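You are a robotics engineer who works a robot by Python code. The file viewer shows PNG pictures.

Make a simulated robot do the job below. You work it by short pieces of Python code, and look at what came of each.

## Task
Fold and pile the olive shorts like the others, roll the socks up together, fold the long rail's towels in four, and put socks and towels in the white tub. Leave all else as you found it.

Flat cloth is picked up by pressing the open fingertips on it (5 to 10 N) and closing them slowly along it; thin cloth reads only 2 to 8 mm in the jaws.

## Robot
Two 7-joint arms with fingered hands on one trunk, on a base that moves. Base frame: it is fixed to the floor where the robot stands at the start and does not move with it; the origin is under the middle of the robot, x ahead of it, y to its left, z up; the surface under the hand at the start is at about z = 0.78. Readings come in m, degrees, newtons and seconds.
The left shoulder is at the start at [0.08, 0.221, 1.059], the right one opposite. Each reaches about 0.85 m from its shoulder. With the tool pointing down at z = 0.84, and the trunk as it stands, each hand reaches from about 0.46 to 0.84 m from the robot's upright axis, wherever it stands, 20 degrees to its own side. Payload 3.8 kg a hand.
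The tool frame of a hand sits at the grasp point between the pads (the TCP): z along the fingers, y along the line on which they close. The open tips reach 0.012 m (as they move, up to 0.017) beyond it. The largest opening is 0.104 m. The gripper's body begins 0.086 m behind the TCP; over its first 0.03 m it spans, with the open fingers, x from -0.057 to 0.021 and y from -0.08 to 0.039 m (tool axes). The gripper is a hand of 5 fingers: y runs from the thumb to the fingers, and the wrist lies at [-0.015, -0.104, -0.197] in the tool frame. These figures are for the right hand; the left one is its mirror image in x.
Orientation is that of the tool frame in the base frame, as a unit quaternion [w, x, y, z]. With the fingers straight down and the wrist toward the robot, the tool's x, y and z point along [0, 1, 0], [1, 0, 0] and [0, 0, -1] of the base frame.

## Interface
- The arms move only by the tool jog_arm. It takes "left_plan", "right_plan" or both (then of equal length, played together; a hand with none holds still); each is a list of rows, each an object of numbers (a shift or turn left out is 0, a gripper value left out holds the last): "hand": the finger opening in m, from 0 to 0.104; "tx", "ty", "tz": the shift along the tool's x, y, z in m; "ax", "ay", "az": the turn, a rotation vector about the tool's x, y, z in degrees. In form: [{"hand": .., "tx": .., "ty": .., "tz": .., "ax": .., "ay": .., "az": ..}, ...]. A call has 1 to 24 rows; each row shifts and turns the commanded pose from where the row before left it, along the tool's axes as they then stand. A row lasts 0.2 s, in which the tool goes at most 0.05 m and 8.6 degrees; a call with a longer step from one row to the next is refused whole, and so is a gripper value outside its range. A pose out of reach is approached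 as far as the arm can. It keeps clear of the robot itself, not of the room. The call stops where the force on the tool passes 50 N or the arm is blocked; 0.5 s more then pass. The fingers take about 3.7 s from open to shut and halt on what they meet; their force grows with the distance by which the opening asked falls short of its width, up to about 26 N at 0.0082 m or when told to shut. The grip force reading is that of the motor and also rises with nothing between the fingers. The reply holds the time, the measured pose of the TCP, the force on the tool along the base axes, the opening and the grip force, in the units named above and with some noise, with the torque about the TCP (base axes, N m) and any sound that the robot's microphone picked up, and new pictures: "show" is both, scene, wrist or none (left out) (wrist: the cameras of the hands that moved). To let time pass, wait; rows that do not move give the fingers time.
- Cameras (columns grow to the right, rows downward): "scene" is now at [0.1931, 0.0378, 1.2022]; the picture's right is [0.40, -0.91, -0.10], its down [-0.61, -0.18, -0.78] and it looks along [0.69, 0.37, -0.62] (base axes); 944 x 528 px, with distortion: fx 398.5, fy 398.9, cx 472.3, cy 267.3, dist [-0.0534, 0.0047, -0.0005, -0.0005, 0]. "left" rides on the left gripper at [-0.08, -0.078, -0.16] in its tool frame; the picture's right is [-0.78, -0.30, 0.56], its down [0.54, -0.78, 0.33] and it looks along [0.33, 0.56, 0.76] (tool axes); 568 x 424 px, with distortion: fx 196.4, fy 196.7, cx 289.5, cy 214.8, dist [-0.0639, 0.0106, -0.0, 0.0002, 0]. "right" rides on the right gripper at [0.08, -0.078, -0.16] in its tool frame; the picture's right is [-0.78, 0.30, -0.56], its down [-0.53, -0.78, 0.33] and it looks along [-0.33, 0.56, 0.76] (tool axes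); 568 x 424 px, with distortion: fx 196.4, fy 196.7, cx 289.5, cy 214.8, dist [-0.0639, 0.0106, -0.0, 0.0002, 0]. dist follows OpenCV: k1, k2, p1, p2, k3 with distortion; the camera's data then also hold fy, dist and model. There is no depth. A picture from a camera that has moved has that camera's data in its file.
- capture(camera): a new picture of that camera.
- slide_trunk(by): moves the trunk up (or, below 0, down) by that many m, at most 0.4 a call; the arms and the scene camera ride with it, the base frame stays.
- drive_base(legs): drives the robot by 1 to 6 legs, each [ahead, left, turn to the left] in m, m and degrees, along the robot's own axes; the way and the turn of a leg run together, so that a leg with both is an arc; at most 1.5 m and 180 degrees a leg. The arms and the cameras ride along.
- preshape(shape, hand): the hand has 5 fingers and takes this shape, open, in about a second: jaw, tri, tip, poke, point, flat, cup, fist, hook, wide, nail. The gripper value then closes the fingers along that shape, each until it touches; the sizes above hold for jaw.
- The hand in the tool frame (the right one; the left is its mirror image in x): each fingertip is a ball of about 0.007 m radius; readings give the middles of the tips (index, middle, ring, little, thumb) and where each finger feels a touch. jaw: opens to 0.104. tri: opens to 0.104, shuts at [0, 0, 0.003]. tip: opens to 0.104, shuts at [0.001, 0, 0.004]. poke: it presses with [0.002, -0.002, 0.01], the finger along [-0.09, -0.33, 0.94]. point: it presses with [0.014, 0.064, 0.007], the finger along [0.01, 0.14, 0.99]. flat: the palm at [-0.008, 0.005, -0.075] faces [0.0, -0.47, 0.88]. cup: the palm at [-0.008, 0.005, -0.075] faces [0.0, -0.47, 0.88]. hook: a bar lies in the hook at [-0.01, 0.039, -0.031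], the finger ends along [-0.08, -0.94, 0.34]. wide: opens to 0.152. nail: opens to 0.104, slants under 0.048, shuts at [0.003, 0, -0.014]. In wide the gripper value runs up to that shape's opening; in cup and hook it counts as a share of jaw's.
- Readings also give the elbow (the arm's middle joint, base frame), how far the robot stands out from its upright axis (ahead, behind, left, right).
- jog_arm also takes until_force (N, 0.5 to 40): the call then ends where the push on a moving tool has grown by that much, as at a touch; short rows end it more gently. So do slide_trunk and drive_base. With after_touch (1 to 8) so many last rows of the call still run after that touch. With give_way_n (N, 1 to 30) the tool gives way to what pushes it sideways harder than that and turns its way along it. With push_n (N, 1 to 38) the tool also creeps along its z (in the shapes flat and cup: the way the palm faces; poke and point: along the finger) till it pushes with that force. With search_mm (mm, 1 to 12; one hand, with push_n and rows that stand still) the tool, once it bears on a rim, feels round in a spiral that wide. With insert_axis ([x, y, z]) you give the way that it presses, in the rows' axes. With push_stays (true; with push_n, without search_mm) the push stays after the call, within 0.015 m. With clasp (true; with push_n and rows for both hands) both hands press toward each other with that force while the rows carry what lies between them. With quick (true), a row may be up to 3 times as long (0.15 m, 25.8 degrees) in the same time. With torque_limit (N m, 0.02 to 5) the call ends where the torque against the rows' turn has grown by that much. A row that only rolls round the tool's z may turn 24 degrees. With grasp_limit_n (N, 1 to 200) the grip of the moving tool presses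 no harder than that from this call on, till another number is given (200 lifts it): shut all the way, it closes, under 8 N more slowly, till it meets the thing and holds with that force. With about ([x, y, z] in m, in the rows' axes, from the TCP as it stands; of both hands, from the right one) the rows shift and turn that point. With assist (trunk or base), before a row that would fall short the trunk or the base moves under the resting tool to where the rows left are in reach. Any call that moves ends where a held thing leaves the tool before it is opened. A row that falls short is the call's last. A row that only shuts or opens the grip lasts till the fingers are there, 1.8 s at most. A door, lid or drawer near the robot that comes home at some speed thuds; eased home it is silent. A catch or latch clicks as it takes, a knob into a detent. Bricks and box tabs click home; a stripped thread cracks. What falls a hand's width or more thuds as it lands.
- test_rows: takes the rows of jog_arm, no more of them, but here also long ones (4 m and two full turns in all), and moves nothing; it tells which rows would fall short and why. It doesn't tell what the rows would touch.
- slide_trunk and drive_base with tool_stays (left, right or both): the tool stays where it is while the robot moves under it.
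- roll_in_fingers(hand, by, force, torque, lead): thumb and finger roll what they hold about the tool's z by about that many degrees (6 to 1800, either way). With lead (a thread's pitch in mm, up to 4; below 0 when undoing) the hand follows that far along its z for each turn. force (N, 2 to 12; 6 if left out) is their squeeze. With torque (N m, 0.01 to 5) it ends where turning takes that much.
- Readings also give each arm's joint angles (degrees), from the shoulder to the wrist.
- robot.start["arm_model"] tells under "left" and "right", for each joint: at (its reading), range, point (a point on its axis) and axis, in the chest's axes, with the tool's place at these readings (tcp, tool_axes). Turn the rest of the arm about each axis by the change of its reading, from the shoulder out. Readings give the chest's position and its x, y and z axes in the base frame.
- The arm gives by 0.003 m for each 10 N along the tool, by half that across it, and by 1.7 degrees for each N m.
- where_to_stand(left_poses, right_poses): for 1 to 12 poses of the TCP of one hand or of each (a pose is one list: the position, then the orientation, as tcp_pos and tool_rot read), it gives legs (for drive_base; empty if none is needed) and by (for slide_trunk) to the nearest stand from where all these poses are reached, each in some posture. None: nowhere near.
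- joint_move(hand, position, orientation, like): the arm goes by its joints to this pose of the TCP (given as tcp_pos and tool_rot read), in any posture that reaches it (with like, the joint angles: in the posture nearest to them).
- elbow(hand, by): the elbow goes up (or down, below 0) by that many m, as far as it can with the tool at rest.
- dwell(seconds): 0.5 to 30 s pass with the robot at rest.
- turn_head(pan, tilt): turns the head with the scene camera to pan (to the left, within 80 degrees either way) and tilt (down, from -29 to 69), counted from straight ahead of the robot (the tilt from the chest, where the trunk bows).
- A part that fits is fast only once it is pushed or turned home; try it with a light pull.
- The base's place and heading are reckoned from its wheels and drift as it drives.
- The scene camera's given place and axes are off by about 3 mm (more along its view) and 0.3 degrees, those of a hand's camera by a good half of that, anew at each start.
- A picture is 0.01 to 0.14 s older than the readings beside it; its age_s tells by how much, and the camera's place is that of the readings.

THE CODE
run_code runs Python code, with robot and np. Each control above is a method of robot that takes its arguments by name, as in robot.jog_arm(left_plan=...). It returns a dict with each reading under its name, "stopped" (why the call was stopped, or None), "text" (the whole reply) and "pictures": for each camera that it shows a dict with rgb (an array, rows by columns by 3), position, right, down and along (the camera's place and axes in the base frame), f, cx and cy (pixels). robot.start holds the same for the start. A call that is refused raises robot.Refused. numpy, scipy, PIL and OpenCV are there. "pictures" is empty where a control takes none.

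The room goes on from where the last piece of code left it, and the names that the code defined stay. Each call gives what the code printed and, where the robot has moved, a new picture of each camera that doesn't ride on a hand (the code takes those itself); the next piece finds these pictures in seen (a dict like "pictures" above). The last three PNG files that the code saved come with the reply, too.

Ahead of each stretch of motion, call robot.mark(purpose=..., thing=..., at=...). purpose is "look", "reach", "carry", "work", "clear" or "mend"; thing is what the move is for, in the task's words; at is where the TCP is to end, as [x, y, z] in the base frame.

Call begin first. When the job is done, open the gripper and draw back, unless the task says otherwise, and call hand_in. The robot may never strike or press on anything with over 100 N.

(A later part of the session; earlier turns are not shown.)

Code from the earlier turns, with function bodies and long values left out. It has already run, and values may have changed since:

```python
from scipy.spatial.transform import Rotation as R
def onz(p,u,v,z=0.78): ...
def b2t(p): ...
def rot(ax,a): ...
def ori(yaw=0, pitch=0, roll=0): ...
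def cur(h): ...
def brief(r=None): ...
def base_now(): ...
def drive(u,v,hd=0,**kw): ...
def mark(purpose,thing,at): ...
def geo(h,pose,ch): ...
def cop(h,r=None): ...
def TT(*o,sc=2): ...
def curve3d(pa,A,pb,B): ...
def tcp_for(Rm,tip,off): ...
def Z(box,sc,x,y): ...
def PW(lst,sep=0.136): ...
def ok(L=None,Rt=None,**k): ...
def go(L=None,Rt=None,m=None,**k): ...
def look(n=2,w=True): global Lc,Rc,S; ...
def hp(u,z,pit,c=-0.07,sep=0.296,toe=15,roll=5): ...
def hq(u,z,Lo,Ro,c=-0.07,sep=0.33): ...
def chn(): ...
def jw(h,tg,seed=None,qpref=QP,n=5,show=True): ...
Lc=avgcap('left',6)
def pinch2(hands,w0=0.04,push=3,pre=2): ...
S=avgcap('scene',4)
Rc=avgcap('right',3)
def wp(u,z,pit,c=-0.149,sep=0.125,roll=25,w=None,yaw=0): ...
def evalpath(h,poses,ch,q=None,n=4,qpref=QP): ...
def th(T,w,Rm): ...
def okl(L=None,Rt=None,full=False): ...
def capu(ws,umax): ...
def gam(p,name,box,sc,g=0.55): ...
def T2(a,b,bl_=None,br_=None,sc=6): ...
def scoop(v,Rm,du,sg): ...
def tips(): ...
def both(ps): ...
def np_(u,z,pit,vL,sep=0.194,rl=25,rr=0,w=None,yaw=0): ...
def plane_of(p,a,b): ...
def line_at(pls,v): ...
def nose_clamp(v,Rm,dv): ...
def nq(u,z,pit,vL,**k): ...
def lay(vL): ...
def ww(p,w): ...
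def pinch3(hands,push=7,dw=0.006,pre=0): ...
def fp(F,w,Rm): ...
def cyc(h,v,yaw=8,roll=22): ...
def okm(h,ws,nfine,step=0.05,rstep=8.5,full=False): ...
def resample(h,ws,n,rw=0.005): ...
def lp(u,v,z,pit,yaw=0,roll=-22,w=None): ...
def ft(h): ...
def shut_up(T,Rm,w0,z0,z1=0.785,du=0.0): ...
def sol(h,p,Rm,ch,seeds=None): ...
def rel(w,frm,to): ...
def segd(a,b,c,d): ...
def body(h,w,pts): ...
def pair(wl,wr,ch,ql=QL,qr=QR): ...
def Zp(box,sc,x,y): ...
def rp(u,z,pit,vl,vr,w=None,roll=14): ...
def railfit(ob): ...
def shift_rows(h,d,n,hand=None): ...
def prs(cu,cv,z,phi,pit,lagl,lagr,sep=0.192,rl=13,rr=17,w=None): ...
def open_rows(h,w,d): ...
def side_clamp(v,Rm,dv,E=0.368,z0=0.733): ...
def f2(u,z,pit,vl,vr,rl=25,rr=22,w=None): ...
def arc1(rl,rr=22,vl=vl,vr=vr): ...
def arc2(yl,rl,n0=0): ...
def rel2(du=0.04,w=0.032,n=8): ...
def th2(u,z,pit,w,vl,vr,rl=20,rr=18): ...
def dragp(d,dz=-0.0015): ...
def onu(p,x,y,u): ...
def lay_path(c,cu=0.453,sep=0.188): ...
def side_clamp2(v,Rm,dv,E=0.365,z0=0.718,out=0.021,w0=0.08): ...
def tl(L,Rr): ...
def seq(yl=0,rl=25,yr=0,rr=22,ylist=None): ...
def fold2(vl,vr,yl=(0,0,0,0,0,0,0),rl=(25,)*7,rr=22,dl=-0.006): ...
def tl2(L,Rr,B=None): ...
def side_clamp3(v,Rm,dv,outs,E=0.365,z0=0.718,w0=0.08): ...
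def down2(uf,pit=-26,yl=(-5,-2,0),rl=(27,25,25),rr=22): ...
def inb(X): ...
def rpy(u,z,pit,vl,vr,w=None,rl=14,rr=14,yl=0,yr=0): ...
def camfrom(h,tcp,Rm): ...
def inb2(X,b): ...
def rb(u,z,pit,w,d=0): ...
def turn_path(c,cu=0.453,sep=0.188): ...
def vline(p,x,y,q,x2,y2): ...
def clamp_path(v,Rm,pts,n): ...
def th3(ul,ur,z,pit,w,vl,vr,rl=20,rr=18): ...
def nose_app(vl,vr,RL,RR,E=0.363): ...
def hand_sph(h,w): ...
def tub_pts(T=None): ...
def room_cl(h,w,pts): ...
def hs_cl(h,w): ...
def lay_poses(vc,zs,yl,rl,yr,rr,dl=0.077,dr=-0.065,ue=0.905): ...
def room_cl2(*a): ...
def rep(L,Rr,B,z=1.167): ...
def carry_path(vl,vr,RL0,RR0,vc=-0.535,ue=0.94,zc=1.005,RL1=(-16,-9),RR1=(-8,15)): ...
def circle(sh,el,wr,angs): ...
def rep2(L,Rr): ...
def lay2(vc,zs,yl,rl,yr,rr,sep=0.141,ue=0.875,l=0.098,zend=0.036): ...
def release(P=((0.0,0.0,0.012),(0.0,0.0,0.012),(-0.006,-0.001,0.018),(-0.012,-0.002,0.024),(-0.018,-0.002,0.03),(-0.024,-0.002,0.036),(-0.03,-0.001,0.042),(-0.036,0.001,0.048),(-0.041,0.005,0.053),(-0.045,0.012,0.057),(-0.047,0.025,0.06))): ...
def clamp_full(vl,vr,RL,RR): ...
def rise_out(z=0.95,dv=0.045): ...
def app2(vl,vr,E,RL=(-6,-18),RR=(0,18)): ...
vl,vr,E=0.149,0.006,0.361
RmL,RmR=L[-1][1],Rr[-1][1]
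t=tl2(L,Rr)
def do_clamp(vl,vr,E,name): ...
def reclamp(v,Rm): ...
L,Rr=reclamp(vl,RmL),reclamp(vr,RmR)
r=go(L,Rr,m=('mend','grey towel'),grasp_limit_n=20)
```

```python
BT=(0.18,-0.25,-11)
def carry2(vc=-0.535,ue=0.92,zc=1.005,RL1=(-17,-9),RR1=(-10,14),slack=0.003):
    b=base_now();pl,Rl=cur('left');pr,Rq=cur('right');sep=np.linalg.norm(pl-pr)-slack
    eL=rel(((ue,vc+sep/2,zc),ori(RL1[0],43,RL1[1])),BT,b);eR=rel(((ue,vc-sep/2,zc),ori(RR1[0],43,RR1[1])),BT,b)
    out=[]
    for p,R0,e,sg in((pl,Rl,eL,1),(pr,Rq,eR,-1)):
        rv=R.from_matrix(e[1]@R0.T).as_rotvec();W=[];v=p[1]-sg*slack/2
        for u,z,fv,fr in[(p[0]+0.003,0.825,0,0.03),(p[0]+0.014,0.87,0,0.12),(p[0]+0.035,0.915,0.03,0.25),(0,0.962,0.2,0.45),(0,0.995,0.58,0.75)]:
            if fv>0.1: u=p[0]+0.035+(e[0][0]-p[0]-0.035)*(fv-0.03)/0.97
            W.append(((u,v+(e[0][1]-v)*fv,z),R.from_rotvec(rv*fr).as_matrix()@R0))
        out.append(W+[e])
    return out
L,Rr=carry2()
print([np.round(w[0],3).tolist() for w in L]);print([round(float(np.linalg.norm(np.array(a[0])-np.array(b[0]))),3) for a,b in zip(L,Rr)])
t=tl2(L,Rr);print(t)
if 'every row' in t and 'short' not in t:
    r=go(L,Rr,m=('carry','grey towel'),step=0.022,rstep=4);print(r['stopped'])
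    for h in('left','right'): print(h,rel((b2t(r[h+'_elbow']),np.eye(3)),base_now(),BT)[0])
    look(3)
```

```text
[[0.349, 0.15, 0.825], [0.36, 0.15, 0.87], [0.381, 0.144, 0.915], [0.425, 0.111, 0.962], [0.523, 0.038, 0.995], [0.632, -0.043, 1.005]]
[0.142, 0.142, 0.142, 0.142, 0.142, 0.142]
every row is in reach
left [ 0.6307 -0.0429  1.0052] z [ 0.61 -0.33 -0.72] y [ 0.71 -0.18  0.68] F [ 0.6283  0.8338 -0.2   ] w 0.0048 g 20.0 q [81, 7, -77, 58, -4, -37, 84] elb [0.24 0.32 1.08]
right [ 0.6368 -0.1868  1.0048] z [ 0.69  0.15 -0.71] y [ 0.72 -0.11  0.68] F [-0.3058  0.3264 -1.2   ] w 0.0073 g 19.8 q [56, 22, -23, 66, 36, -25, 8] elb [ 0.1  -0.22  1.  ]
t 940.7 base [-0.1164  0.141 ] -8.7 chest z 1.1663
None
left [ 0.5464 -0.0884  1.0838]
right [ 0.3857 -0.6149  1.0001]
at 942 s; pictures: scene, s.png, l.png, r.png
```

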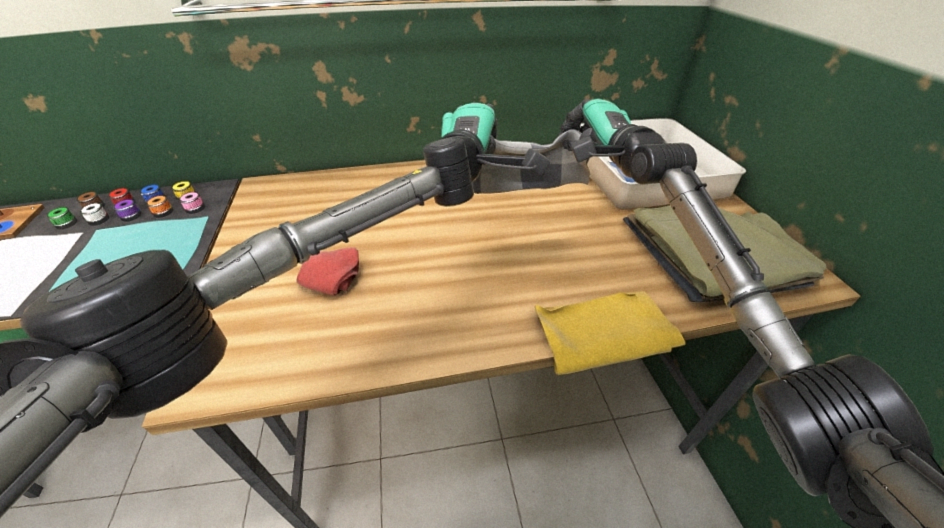

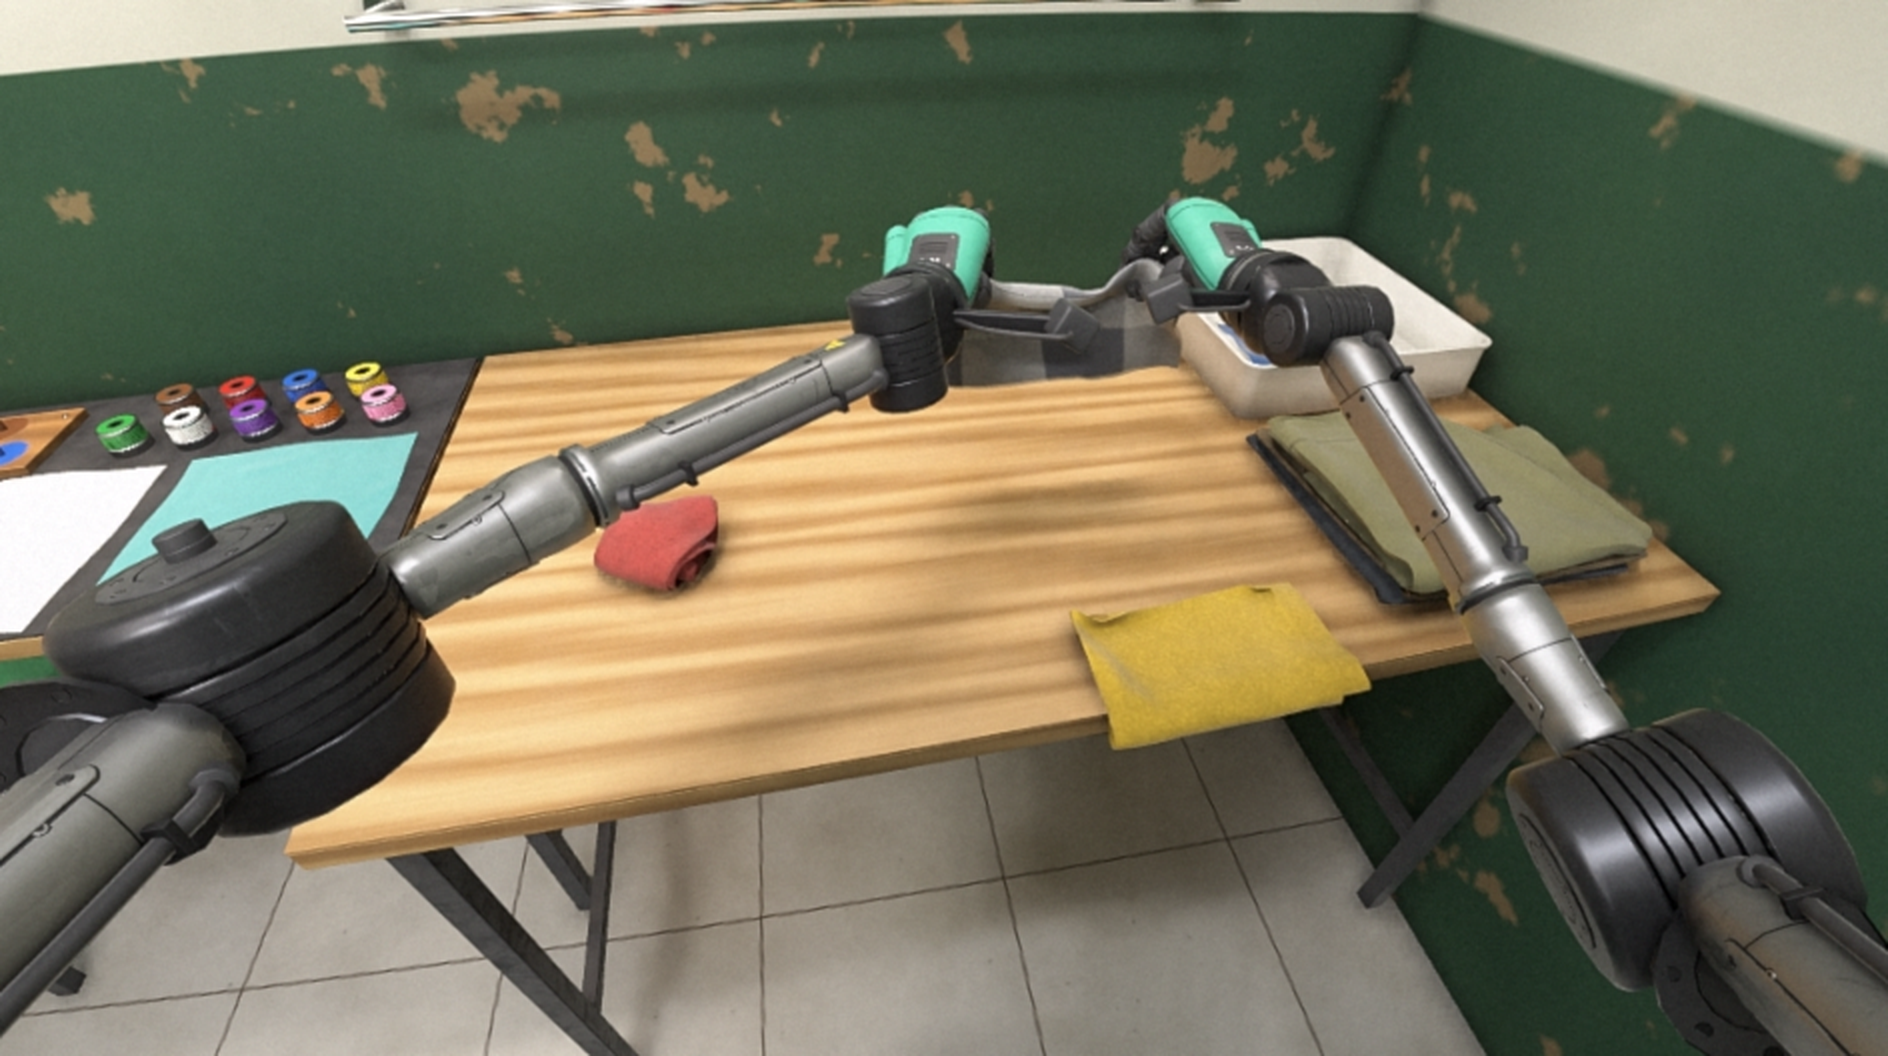

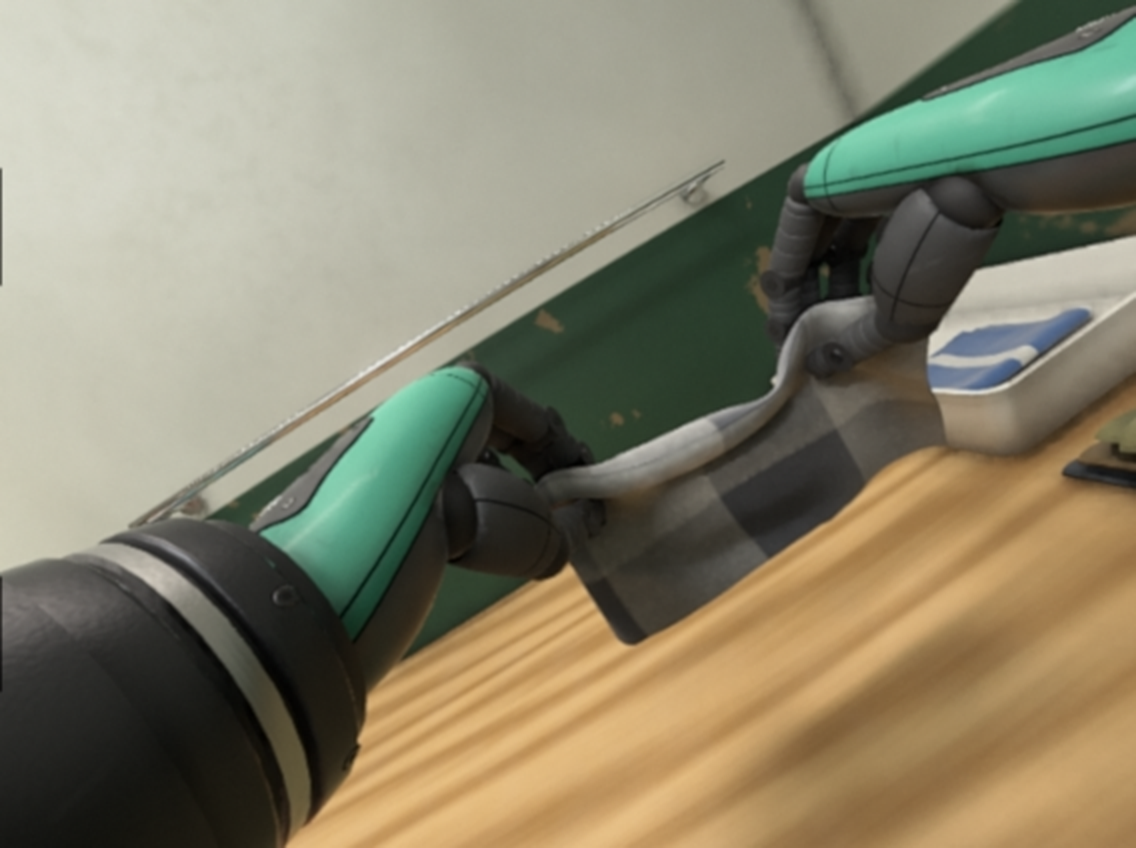

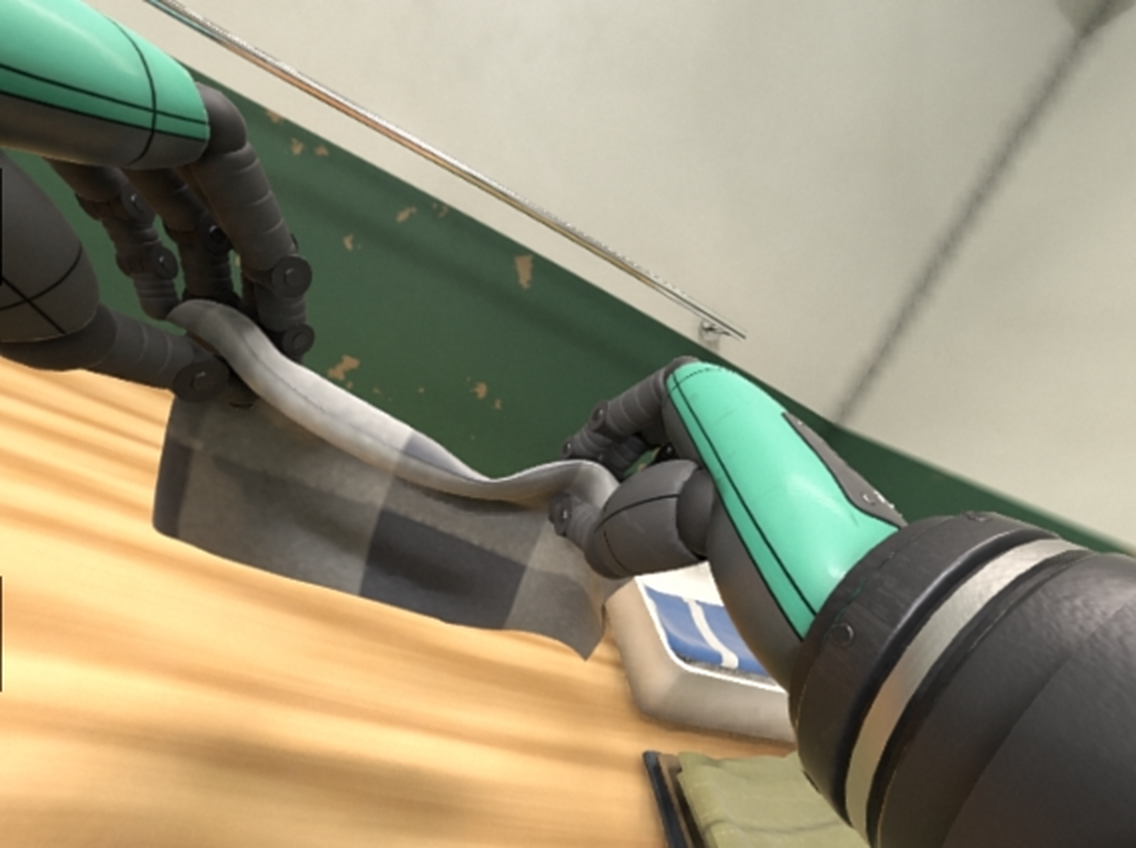

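```python
print('pinch',cur('left')[0],cur('right')[0])
TT((Lc,634,644),(Rc,165,535));TT((Lc,768,556),(Rc,358,594));TT((Lc,865,482),(Rc,503,628));TT((Lc,948,447),(Rc,587,658))
mark('carry','grey towel',(0.92,-0.535,1.005))
r=drive(*BT);print(r['stopped']);brief();look(4)
```

```text
pinch [ 0.6307 -0.0429  1.0052] [ 0.6368 -0.1868  1.0048]
   [ 0.6362 -0.0226  0.916 ] [[1.2, 1.4], [0.9, -2.0]]
   [ 0.631  -0.1109  0.9212] [[1.1, 1.0], [0.4, -1.6]]
   [ 0.6428 -0.1888  0.9151] [[1.4, 0.9], [0.1, -1.6]]
   [ 0.6458 -0.2501  0.9024] [[-1.3, -0.8], [-0.1, 1.4]]
None
left [ 0.9237 -0.4575  1.0058] z [ 0.6  -0.35 -0.72] y [ 0.7  -0.21  0.68] F [ 0.5692  0.9623 -0.1   ] w 0.0048 g 20.0 q [81, 7, -77, 58, -4, -37, 84] elb [ 0.55 -0.08  1.08]
right [ 0.9239 -0.6021  1.005 ] z [ 0.69  0.12 -0.71] y [ 0.72 -0.13  0.68] F [-0.0488  0.4445 -1.3   ] w 0.0073 g 19.7 q [56, 22, -23, 65, 36, -26, 8] elb [ 0.39 -0.61  1.  ]
t 946.1 base [ 0.1848 -0.2496] -11.0 chest z 1.1661
at 947 s; pictures: scene, s.png, l.png, r.png
```

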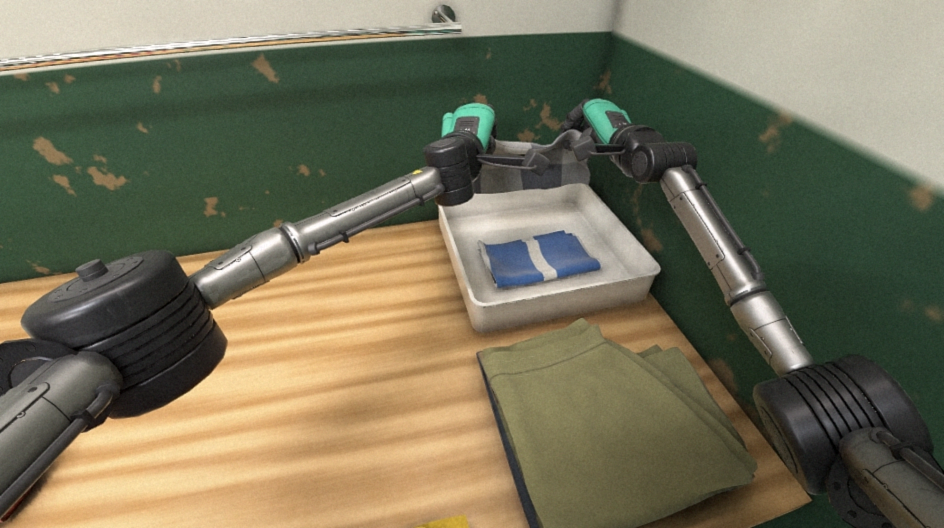

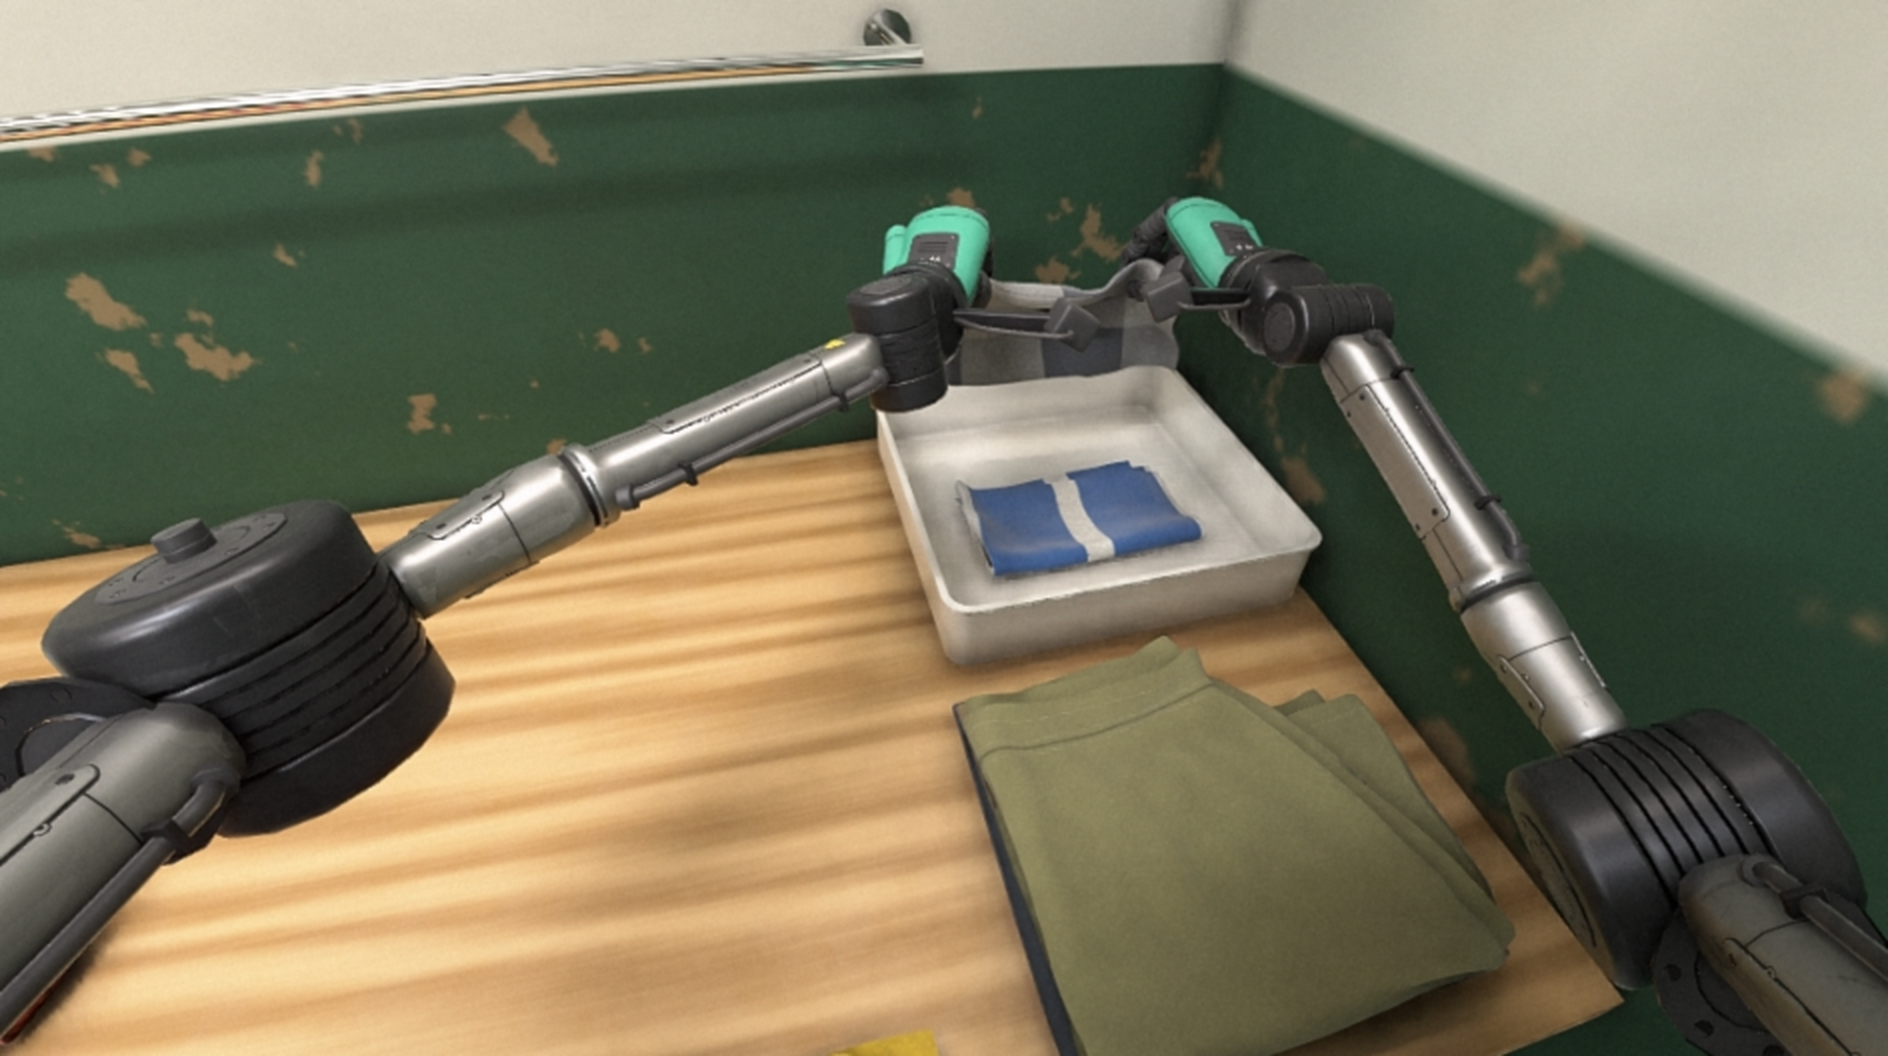

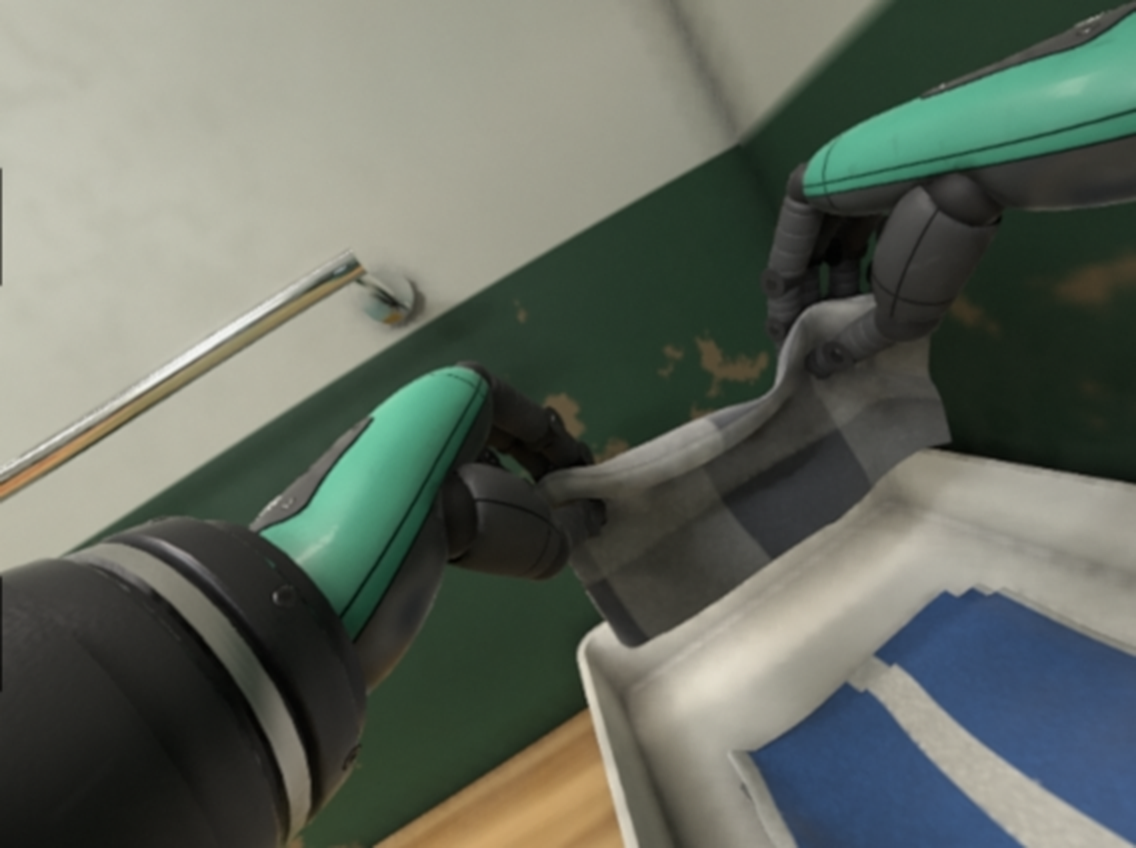

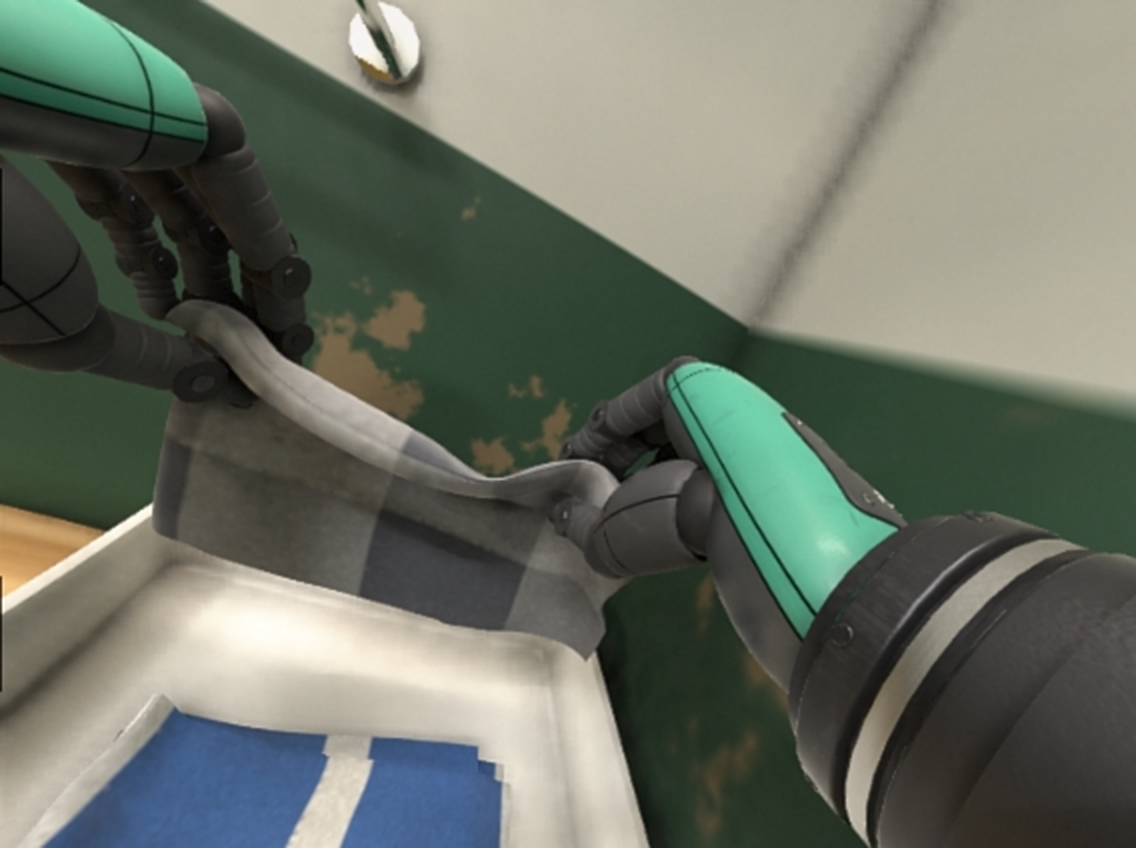

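```python
TT((S,957,481),(Lc,728,752),(Rc,163,696));TT((S,1128,461),(Lc,948,591),(Rc,478,746));TT((S,1068,478),(Lc,892,664),(Rc,373,759));TT((S,1225,63),(Lc,738,145),(Rc,750,328))
for n,px in [('near left outer',(950,612)),('near right outer',(1322,543)),('left rim',(900,490))]: print(n,onz(S,px[0]/2,px[1]/2,0.857))
for px in[(993,575),(1100,560),(1205,537)]: print(onz(S,px[0]/2,px[1]/2,0.79))
def lay3(vc,zs,sep,uf,l=0.095,yl=-17,rl=-9,yr=-10,rr=14,zend=0.036,back=0.086):
    P=[(uf,zs+0.15,43),(uf+0.002,zs+l+0.004,42),(uf-0.024,zs+l-0.007,39),(uf-0.048,zs+l-0.022,35),(uf-0.07,zs+0.054,30),(uf-back,zs+zend,24)]
    return [((u,vc+sep/2,z),ori(yl,pit,rl)) for u,z,pit in P],[((u,vc-sep/2,z),ori(yr,pit,rr)) for u,z,pit in P]
LL,LR=lay3(-0.541,0.798,0.143,0.922)
rep2(LL,LR);print(tl2(LL,LR))
```

```text
[ 0.9377 -0.4473  0.7987] [[1.1, 1.0], [-0.2, 0.1], [-0.1, -2.7]]
   [ 0.9394 -0.6371  0.7936] [[1.1, -0.2], [-1.8, 0.1], [-0.7, 0.8]]
   [ 0.9273 -0.5681  0.7898] [[2.7, 0.6], [-2.0, 0.4], [-1.8, -1.9]]
   [ 1.071  -0.732   1.1451] [[-0.3, -0.2], [0.2, -1.0], [-0.5, 0.7]]
near left outer [ 0.717  -0.3814  0.857 ]
near right outer [ 0.7188 -0.704   0.857 ]
left rim [ 0.8692 -0.3739  0.857 ]
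[ 0.8111 -0.4463  0.79  ]
[ 0.8067 -0.5489  0.79  ]
[ 0.8128 -0.6605  0.79  ]
[ 0.922 -0.47   0.948] e 0.0000 cl 0.025 (0.095, 0.108, 0.127) (0.102, 0.049, 0.084) sw 0.58 0.56 [ 75   4 -78  53 -14 -34  91] [ 53  23 -27  61  42 -18   4] [ 0.38 -0.62  0.99]
[ 0.924 -0.47   0.897] e 0.0000 cl 0.025 (0.054, 0.105, 0.084) (0.06, 0.048, 0.071) sw 0.60 0.58 [ 72   0 -78  44 -23 -29  99] [ 55  24 -35  53  51  -9   0] [ 0.39 -0.62  0.99]
[ 0.898 -0.47   0.886] e 0.0000 cl 0.024 (0.049, 0.129, 0.077) (0.052, 0.048, 0.068) sw 0.58 0.56 [ 71   4 -79  53 -16 -35  94] [ 48  24 -27  62  42 -16   4] [ 0.36 -0.62  0.97]
[ 0.874 -0.47   0.871] e 0.0000 cl 0.024 (0.04, 0.149, 0.072) (0.045, 0.047, 0.065) sw 0.57 0.55 [ 70   6 -80  59  -9 -39  90] [ 43  26 -24  69  39 -22   7] [ 0.34 -0.62  0.96]
[ 0.852 -0.47   0.852] e 0.0000 cl 0.023 (0.031, 0.166, 0.065) (0.034, 0.045, 0.054) sw 0.56 0.54 [ 69   7 -81  62  -3 -42  86] [ 40  27 -23  72  38 -28  10] [ 0.33 -0.63  0.95]
[ 0.836 -0.47   0.834] e 0.0000 cl 0.022 (0.023, 0.176, 0.059) (0.022, 0.043, 0.047) sw 0.56 0.53 [ 70   6 -82  62   6 -44  81] [ 40  28 -24  73  38 -34  11] [ 0.33 -0.63  0.95]
every row is in reach
at 947 s; pictures: scene
```

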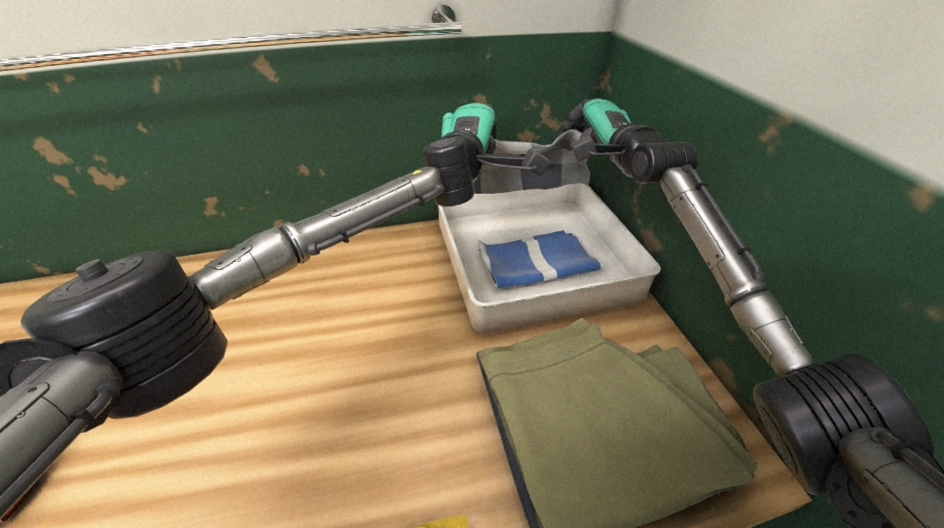

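```python
LL,LR=lay3(-0.541,0.797,0.143,0.912,back=0.084)
r=go(LL,LR,m=('carry','grey towel'),step=0.012,rstep=3);print(r['stopped']);look(3)
```

```text
left [ 0.8287 -0.4706  0.833 ] z [ 0.33 -0.27 -0.9 ] y [ 0.88 -0.27  0.4 ] F [0.7118 0.4831 0.2   ] w 0.0048 g 19.8 q [69, 5, -81, 62, 6, -45, 80] elb [ 0.53 -0.09  1.03]
right [ 0.8278 -0.6129  0.8323] z [ 0.43  0.17 -0.89] y [ 0.9  -0.16  0.4 ] F [ 0.0347  0.0938 -0.5   ] w 0.007 g 20.6 q [38, 29, -22, 75, 39, -34, 11] elb [ 0.32 -0.63  0.95]
t 952.1 base [ 0.1847 -0.2496] -11.0 chest z 1.1662
None
at 952 s; pictures: scene, s.png, l.png, r.png
```

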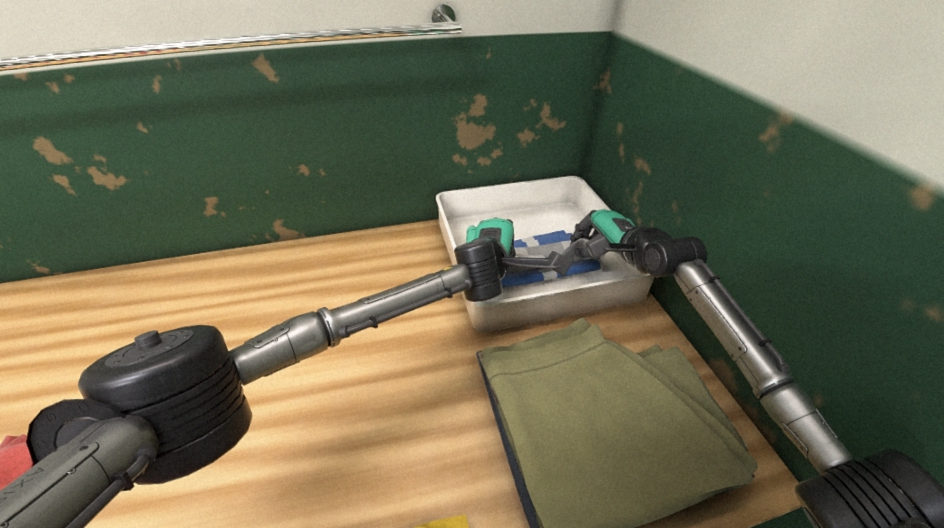

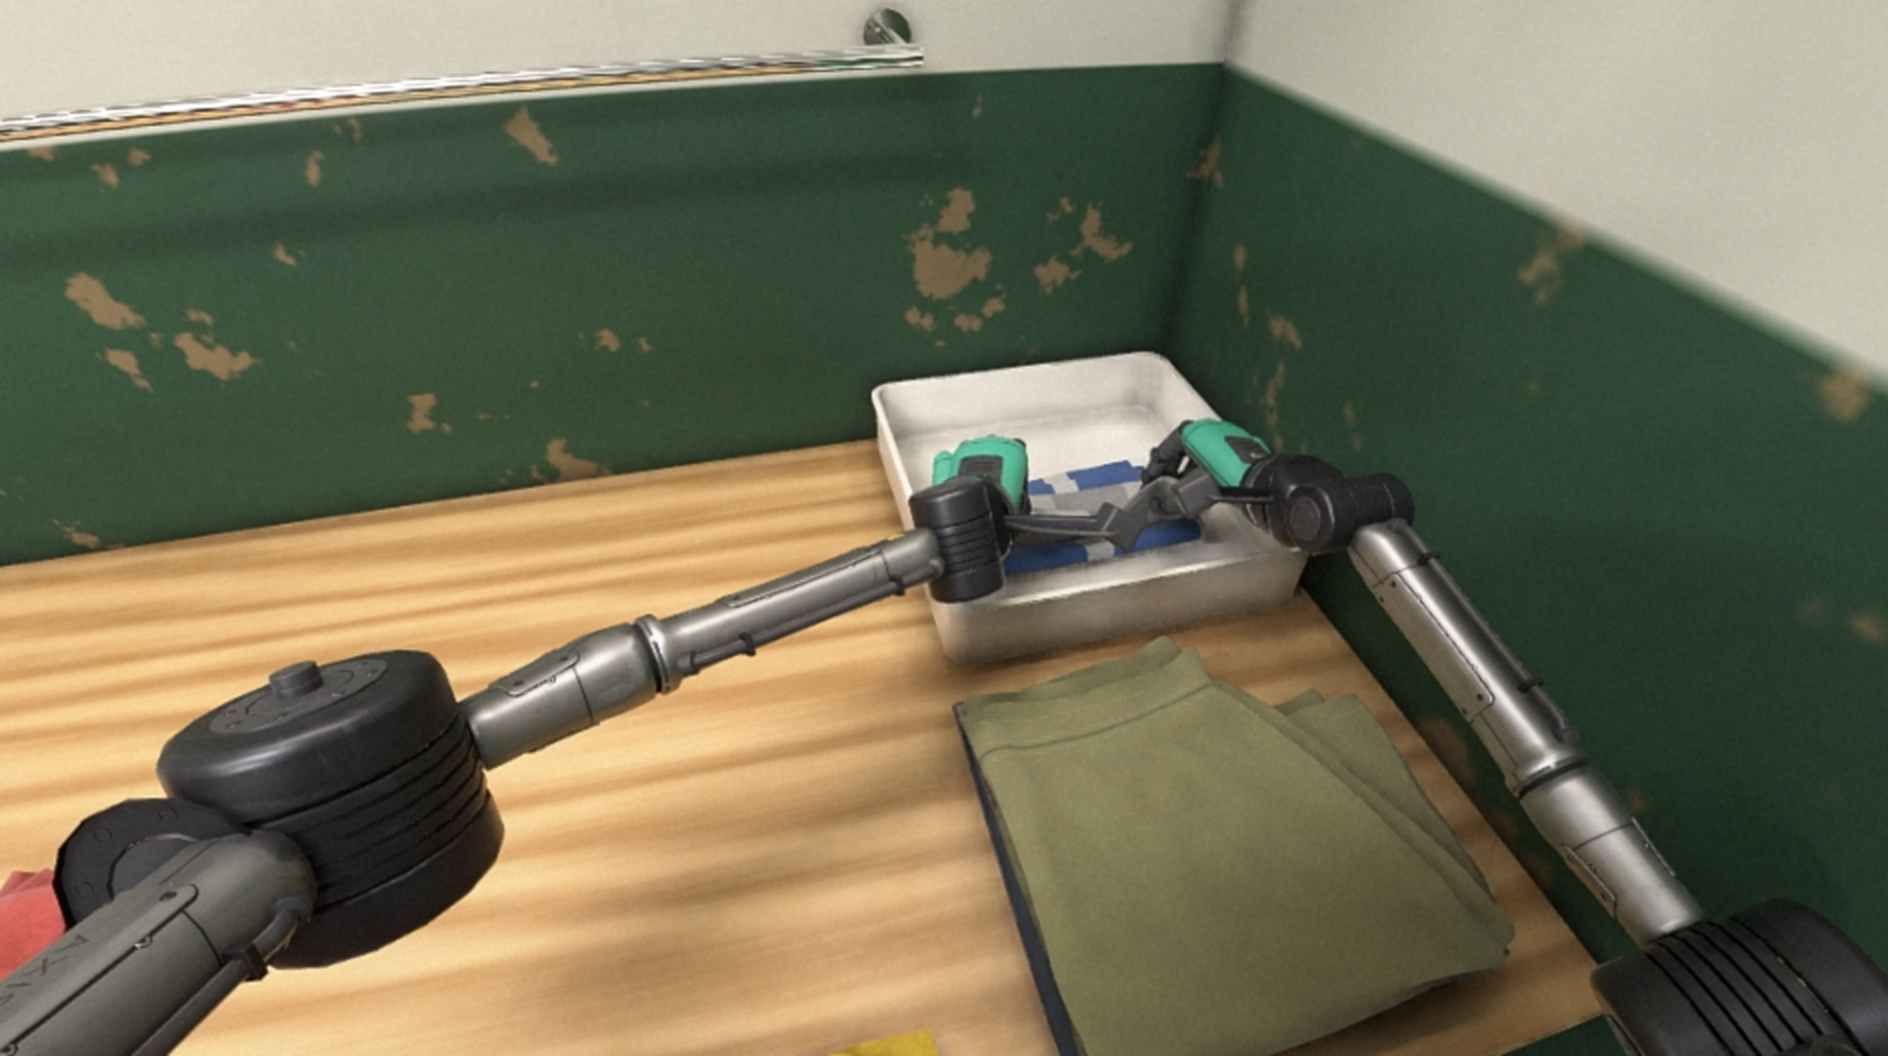

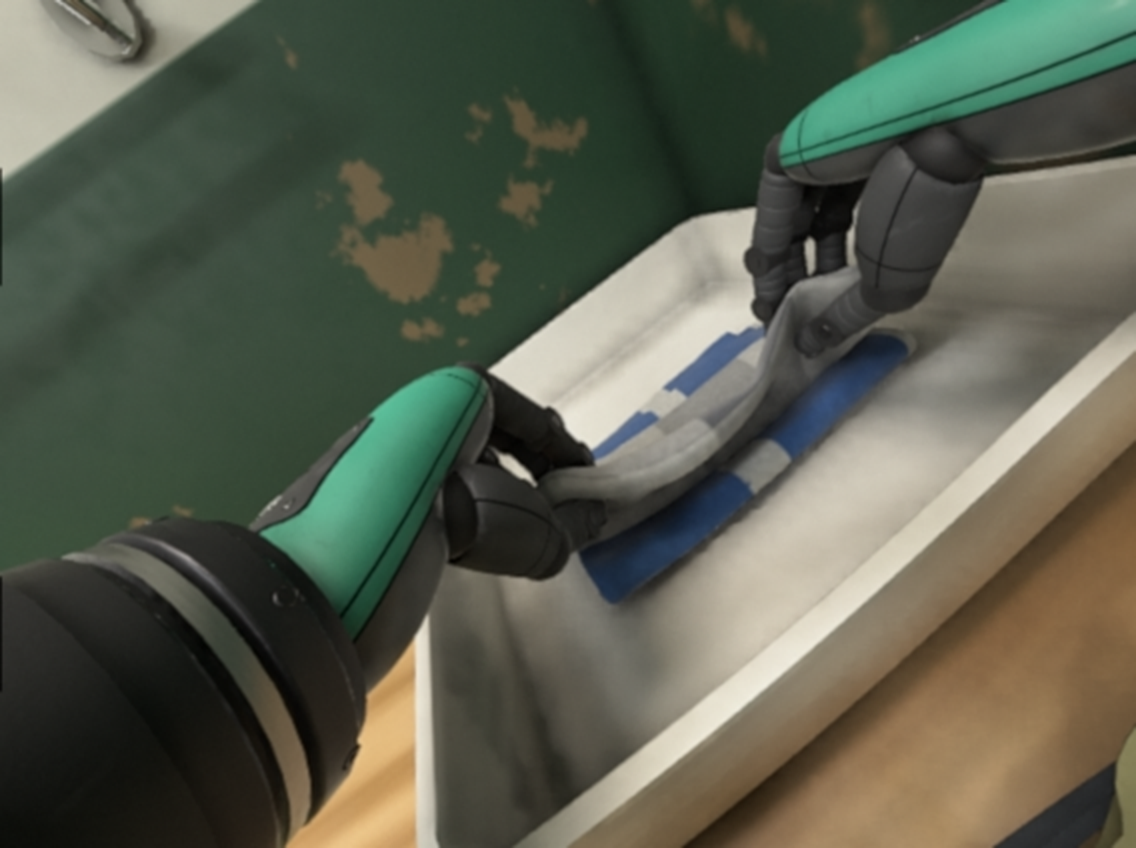

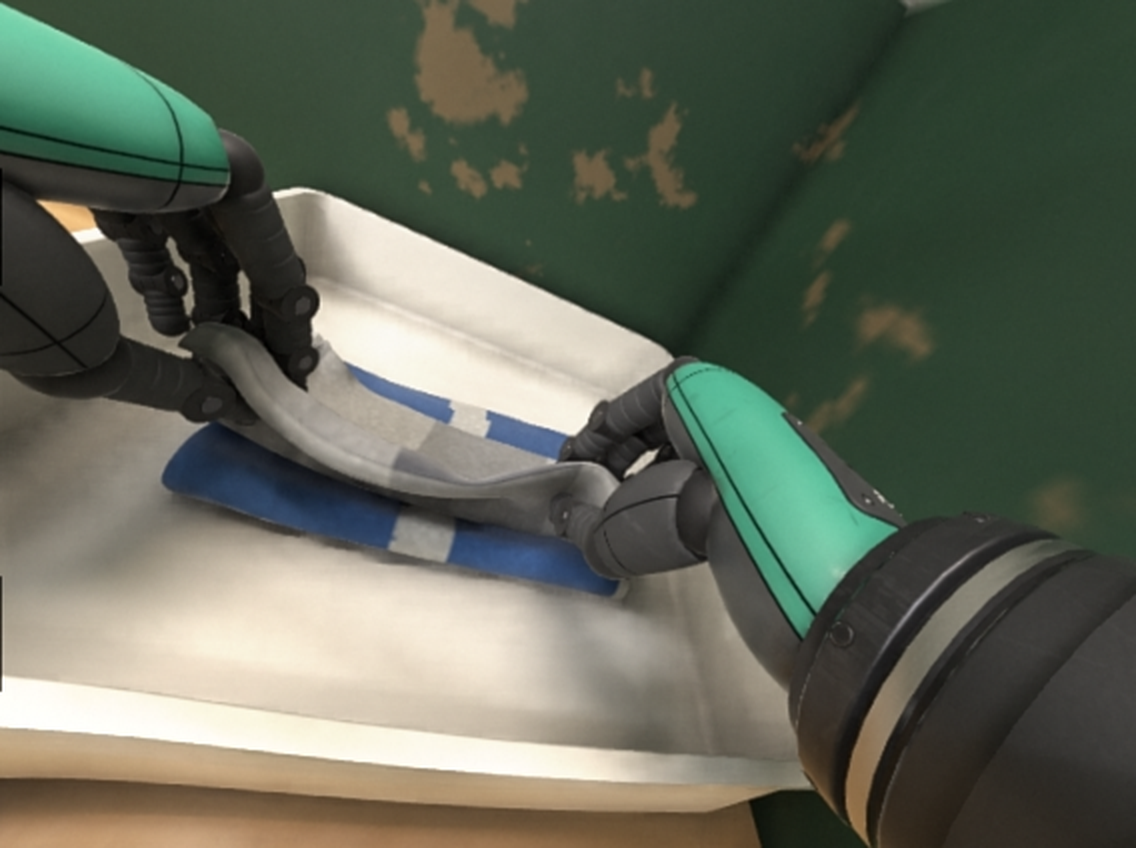

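```python
def release2(dp=13):
    P=((0.0,0.0,0.012,0),(0.0,0.0,0.012,0.1),(-0.004,0.0,0.018,0.25),(-0.009,-0.001,0.024,0.4),(-0.014,-0.002,0.03,0.55),(-0.019,-0.003,0.036,0.7),(-0.024,-0.003,0.042,0.85),(-0.029,-0.002,0.048,1),(-0.033,0.002,0.053,1),(-0.036,0.01,0.057,1),(-0.037,0.024,0.06,1))
    out=[]
    for h in('left','right'):
        p,Rm=cur(h);T=p+Rm@np.array([0,-0.011,0.003])
        out.append([th(T+np.array([du,0,dz]),w,rot([0,1,0],np.radians(dp*f))@Rm) for du,dz,w,f in P])
    return out
L,Rr=release2();rep2(L[::2],Rr[::2]);print(L[-1][1][:,2],Rr[-1][1][:,2])
t=tl2(L,Rr);print(t)
```

```text
[ 0.831 -0.471  0.834] e 0.0000 cl 0.020 (0.024, 0.179, 0.058) (0.019, 0.043, 0.043) sw 0.56 0.53 [ 69   6 -81  63   6 -45  80] [ 38  28 -23  75  38 -34  12] [ 0.32 -0.63  0.95]
[ 0.83  -0.472  0.835] e 0.0000 cl 0.019 (0.028, 0.176, 0.065) (0.025, 0.042, 0.049) sw 0.56 0.53 [ 70   6 -80  62  11 -45  77] [ 40  28 -23  74  38 -38  12] [ 0.33 -0.63  0.96]
[ 0.827 -0.474  0.833] e 0.0000 cl 0.019 (0.031, 0.173, 0.065) (0.025, 0.041, 0.054) sw 0.56 0.53 [ 71   5 -79  61  18 -46  73] [ 42  28 -24  73  38 -43  12] [ 0.34 -0.63  0.96]
[ 0.823 -0.475  0.832] e 0.0000 cl 0.018 (0.03, 0.171, 0.062) (0.023, 0.04, 0.056) sw 0.57 0.54 [ 71   4 -78  59  24 -46  69] [ 44  28 -25  72  39 -48  13] [ 0.34 -0.63  0.97]
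[ 0.819 -0.477  0.837] e 0.0000 cl 0.018 (0.029, 0.17, 0.061) (0.023, 0.038, 0.055) sw 0.57 0.54 [ 72   4 -77  59  27 -48  67] [ 45  28 -25  72  39 -51  13] [ 0.35 -0.64  0.97]
[ 0.819 -0.478  0.86 ] e 0.0000 cl 0.018 (0.038, 0.169, 0.071) (0.033, 0.034, 0.065) sw 0.56 0.53 [ 73   5 -76  62  28 -51  66] [ 46  29 -25  75  39 -54  14] [ 0.35 -0.64  0.98]
[ 0.1224 -0.2666 -0.956 ] [ 0.2167  0.1685 -0.9616]
every row is in reach
at 952 s; pictures: scene
```

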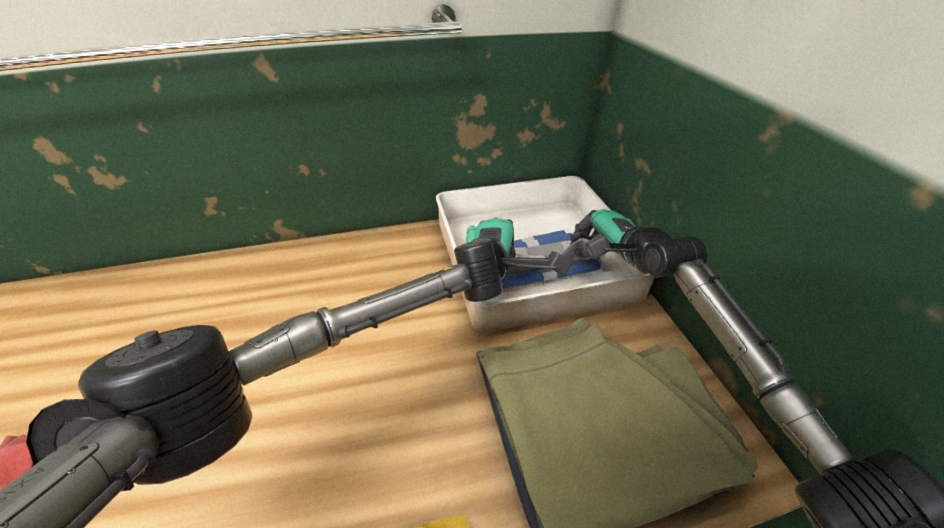

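```python
r=go(L,Rr,m=('clear','grey towel'));print(r['stopped']);look(3)
```

```text
left [ 0.8193 -0.4772  0.8604] z [ 0.12 -0.27 -0.96] y [ 0.94 -0.27  0.2 ] F [0.7953 0.1323 0.1   ] w 0.0594 g 0.0 q [74, 4, -77, 60, 29, -49, 66] elb [ 0.54 -0.1   1.05]
right [ 0.8185 -0.6168  0.859 ] z [ 0.22  0.17 -0.96] y [ 0.97 -0.16  0.19] F [ 0.   0.  -0.3] w 0.0588 g 0.1 q [47, 29, -24, 74, 40, -53, 14] elb [ 0.35 -0.64  0.98]
t 954.8 base [ 0.1847 -0.2496] -11.0 chest z 1.1665
None
at 955 s; pictures: scene, s.png, l.png, r.png
```

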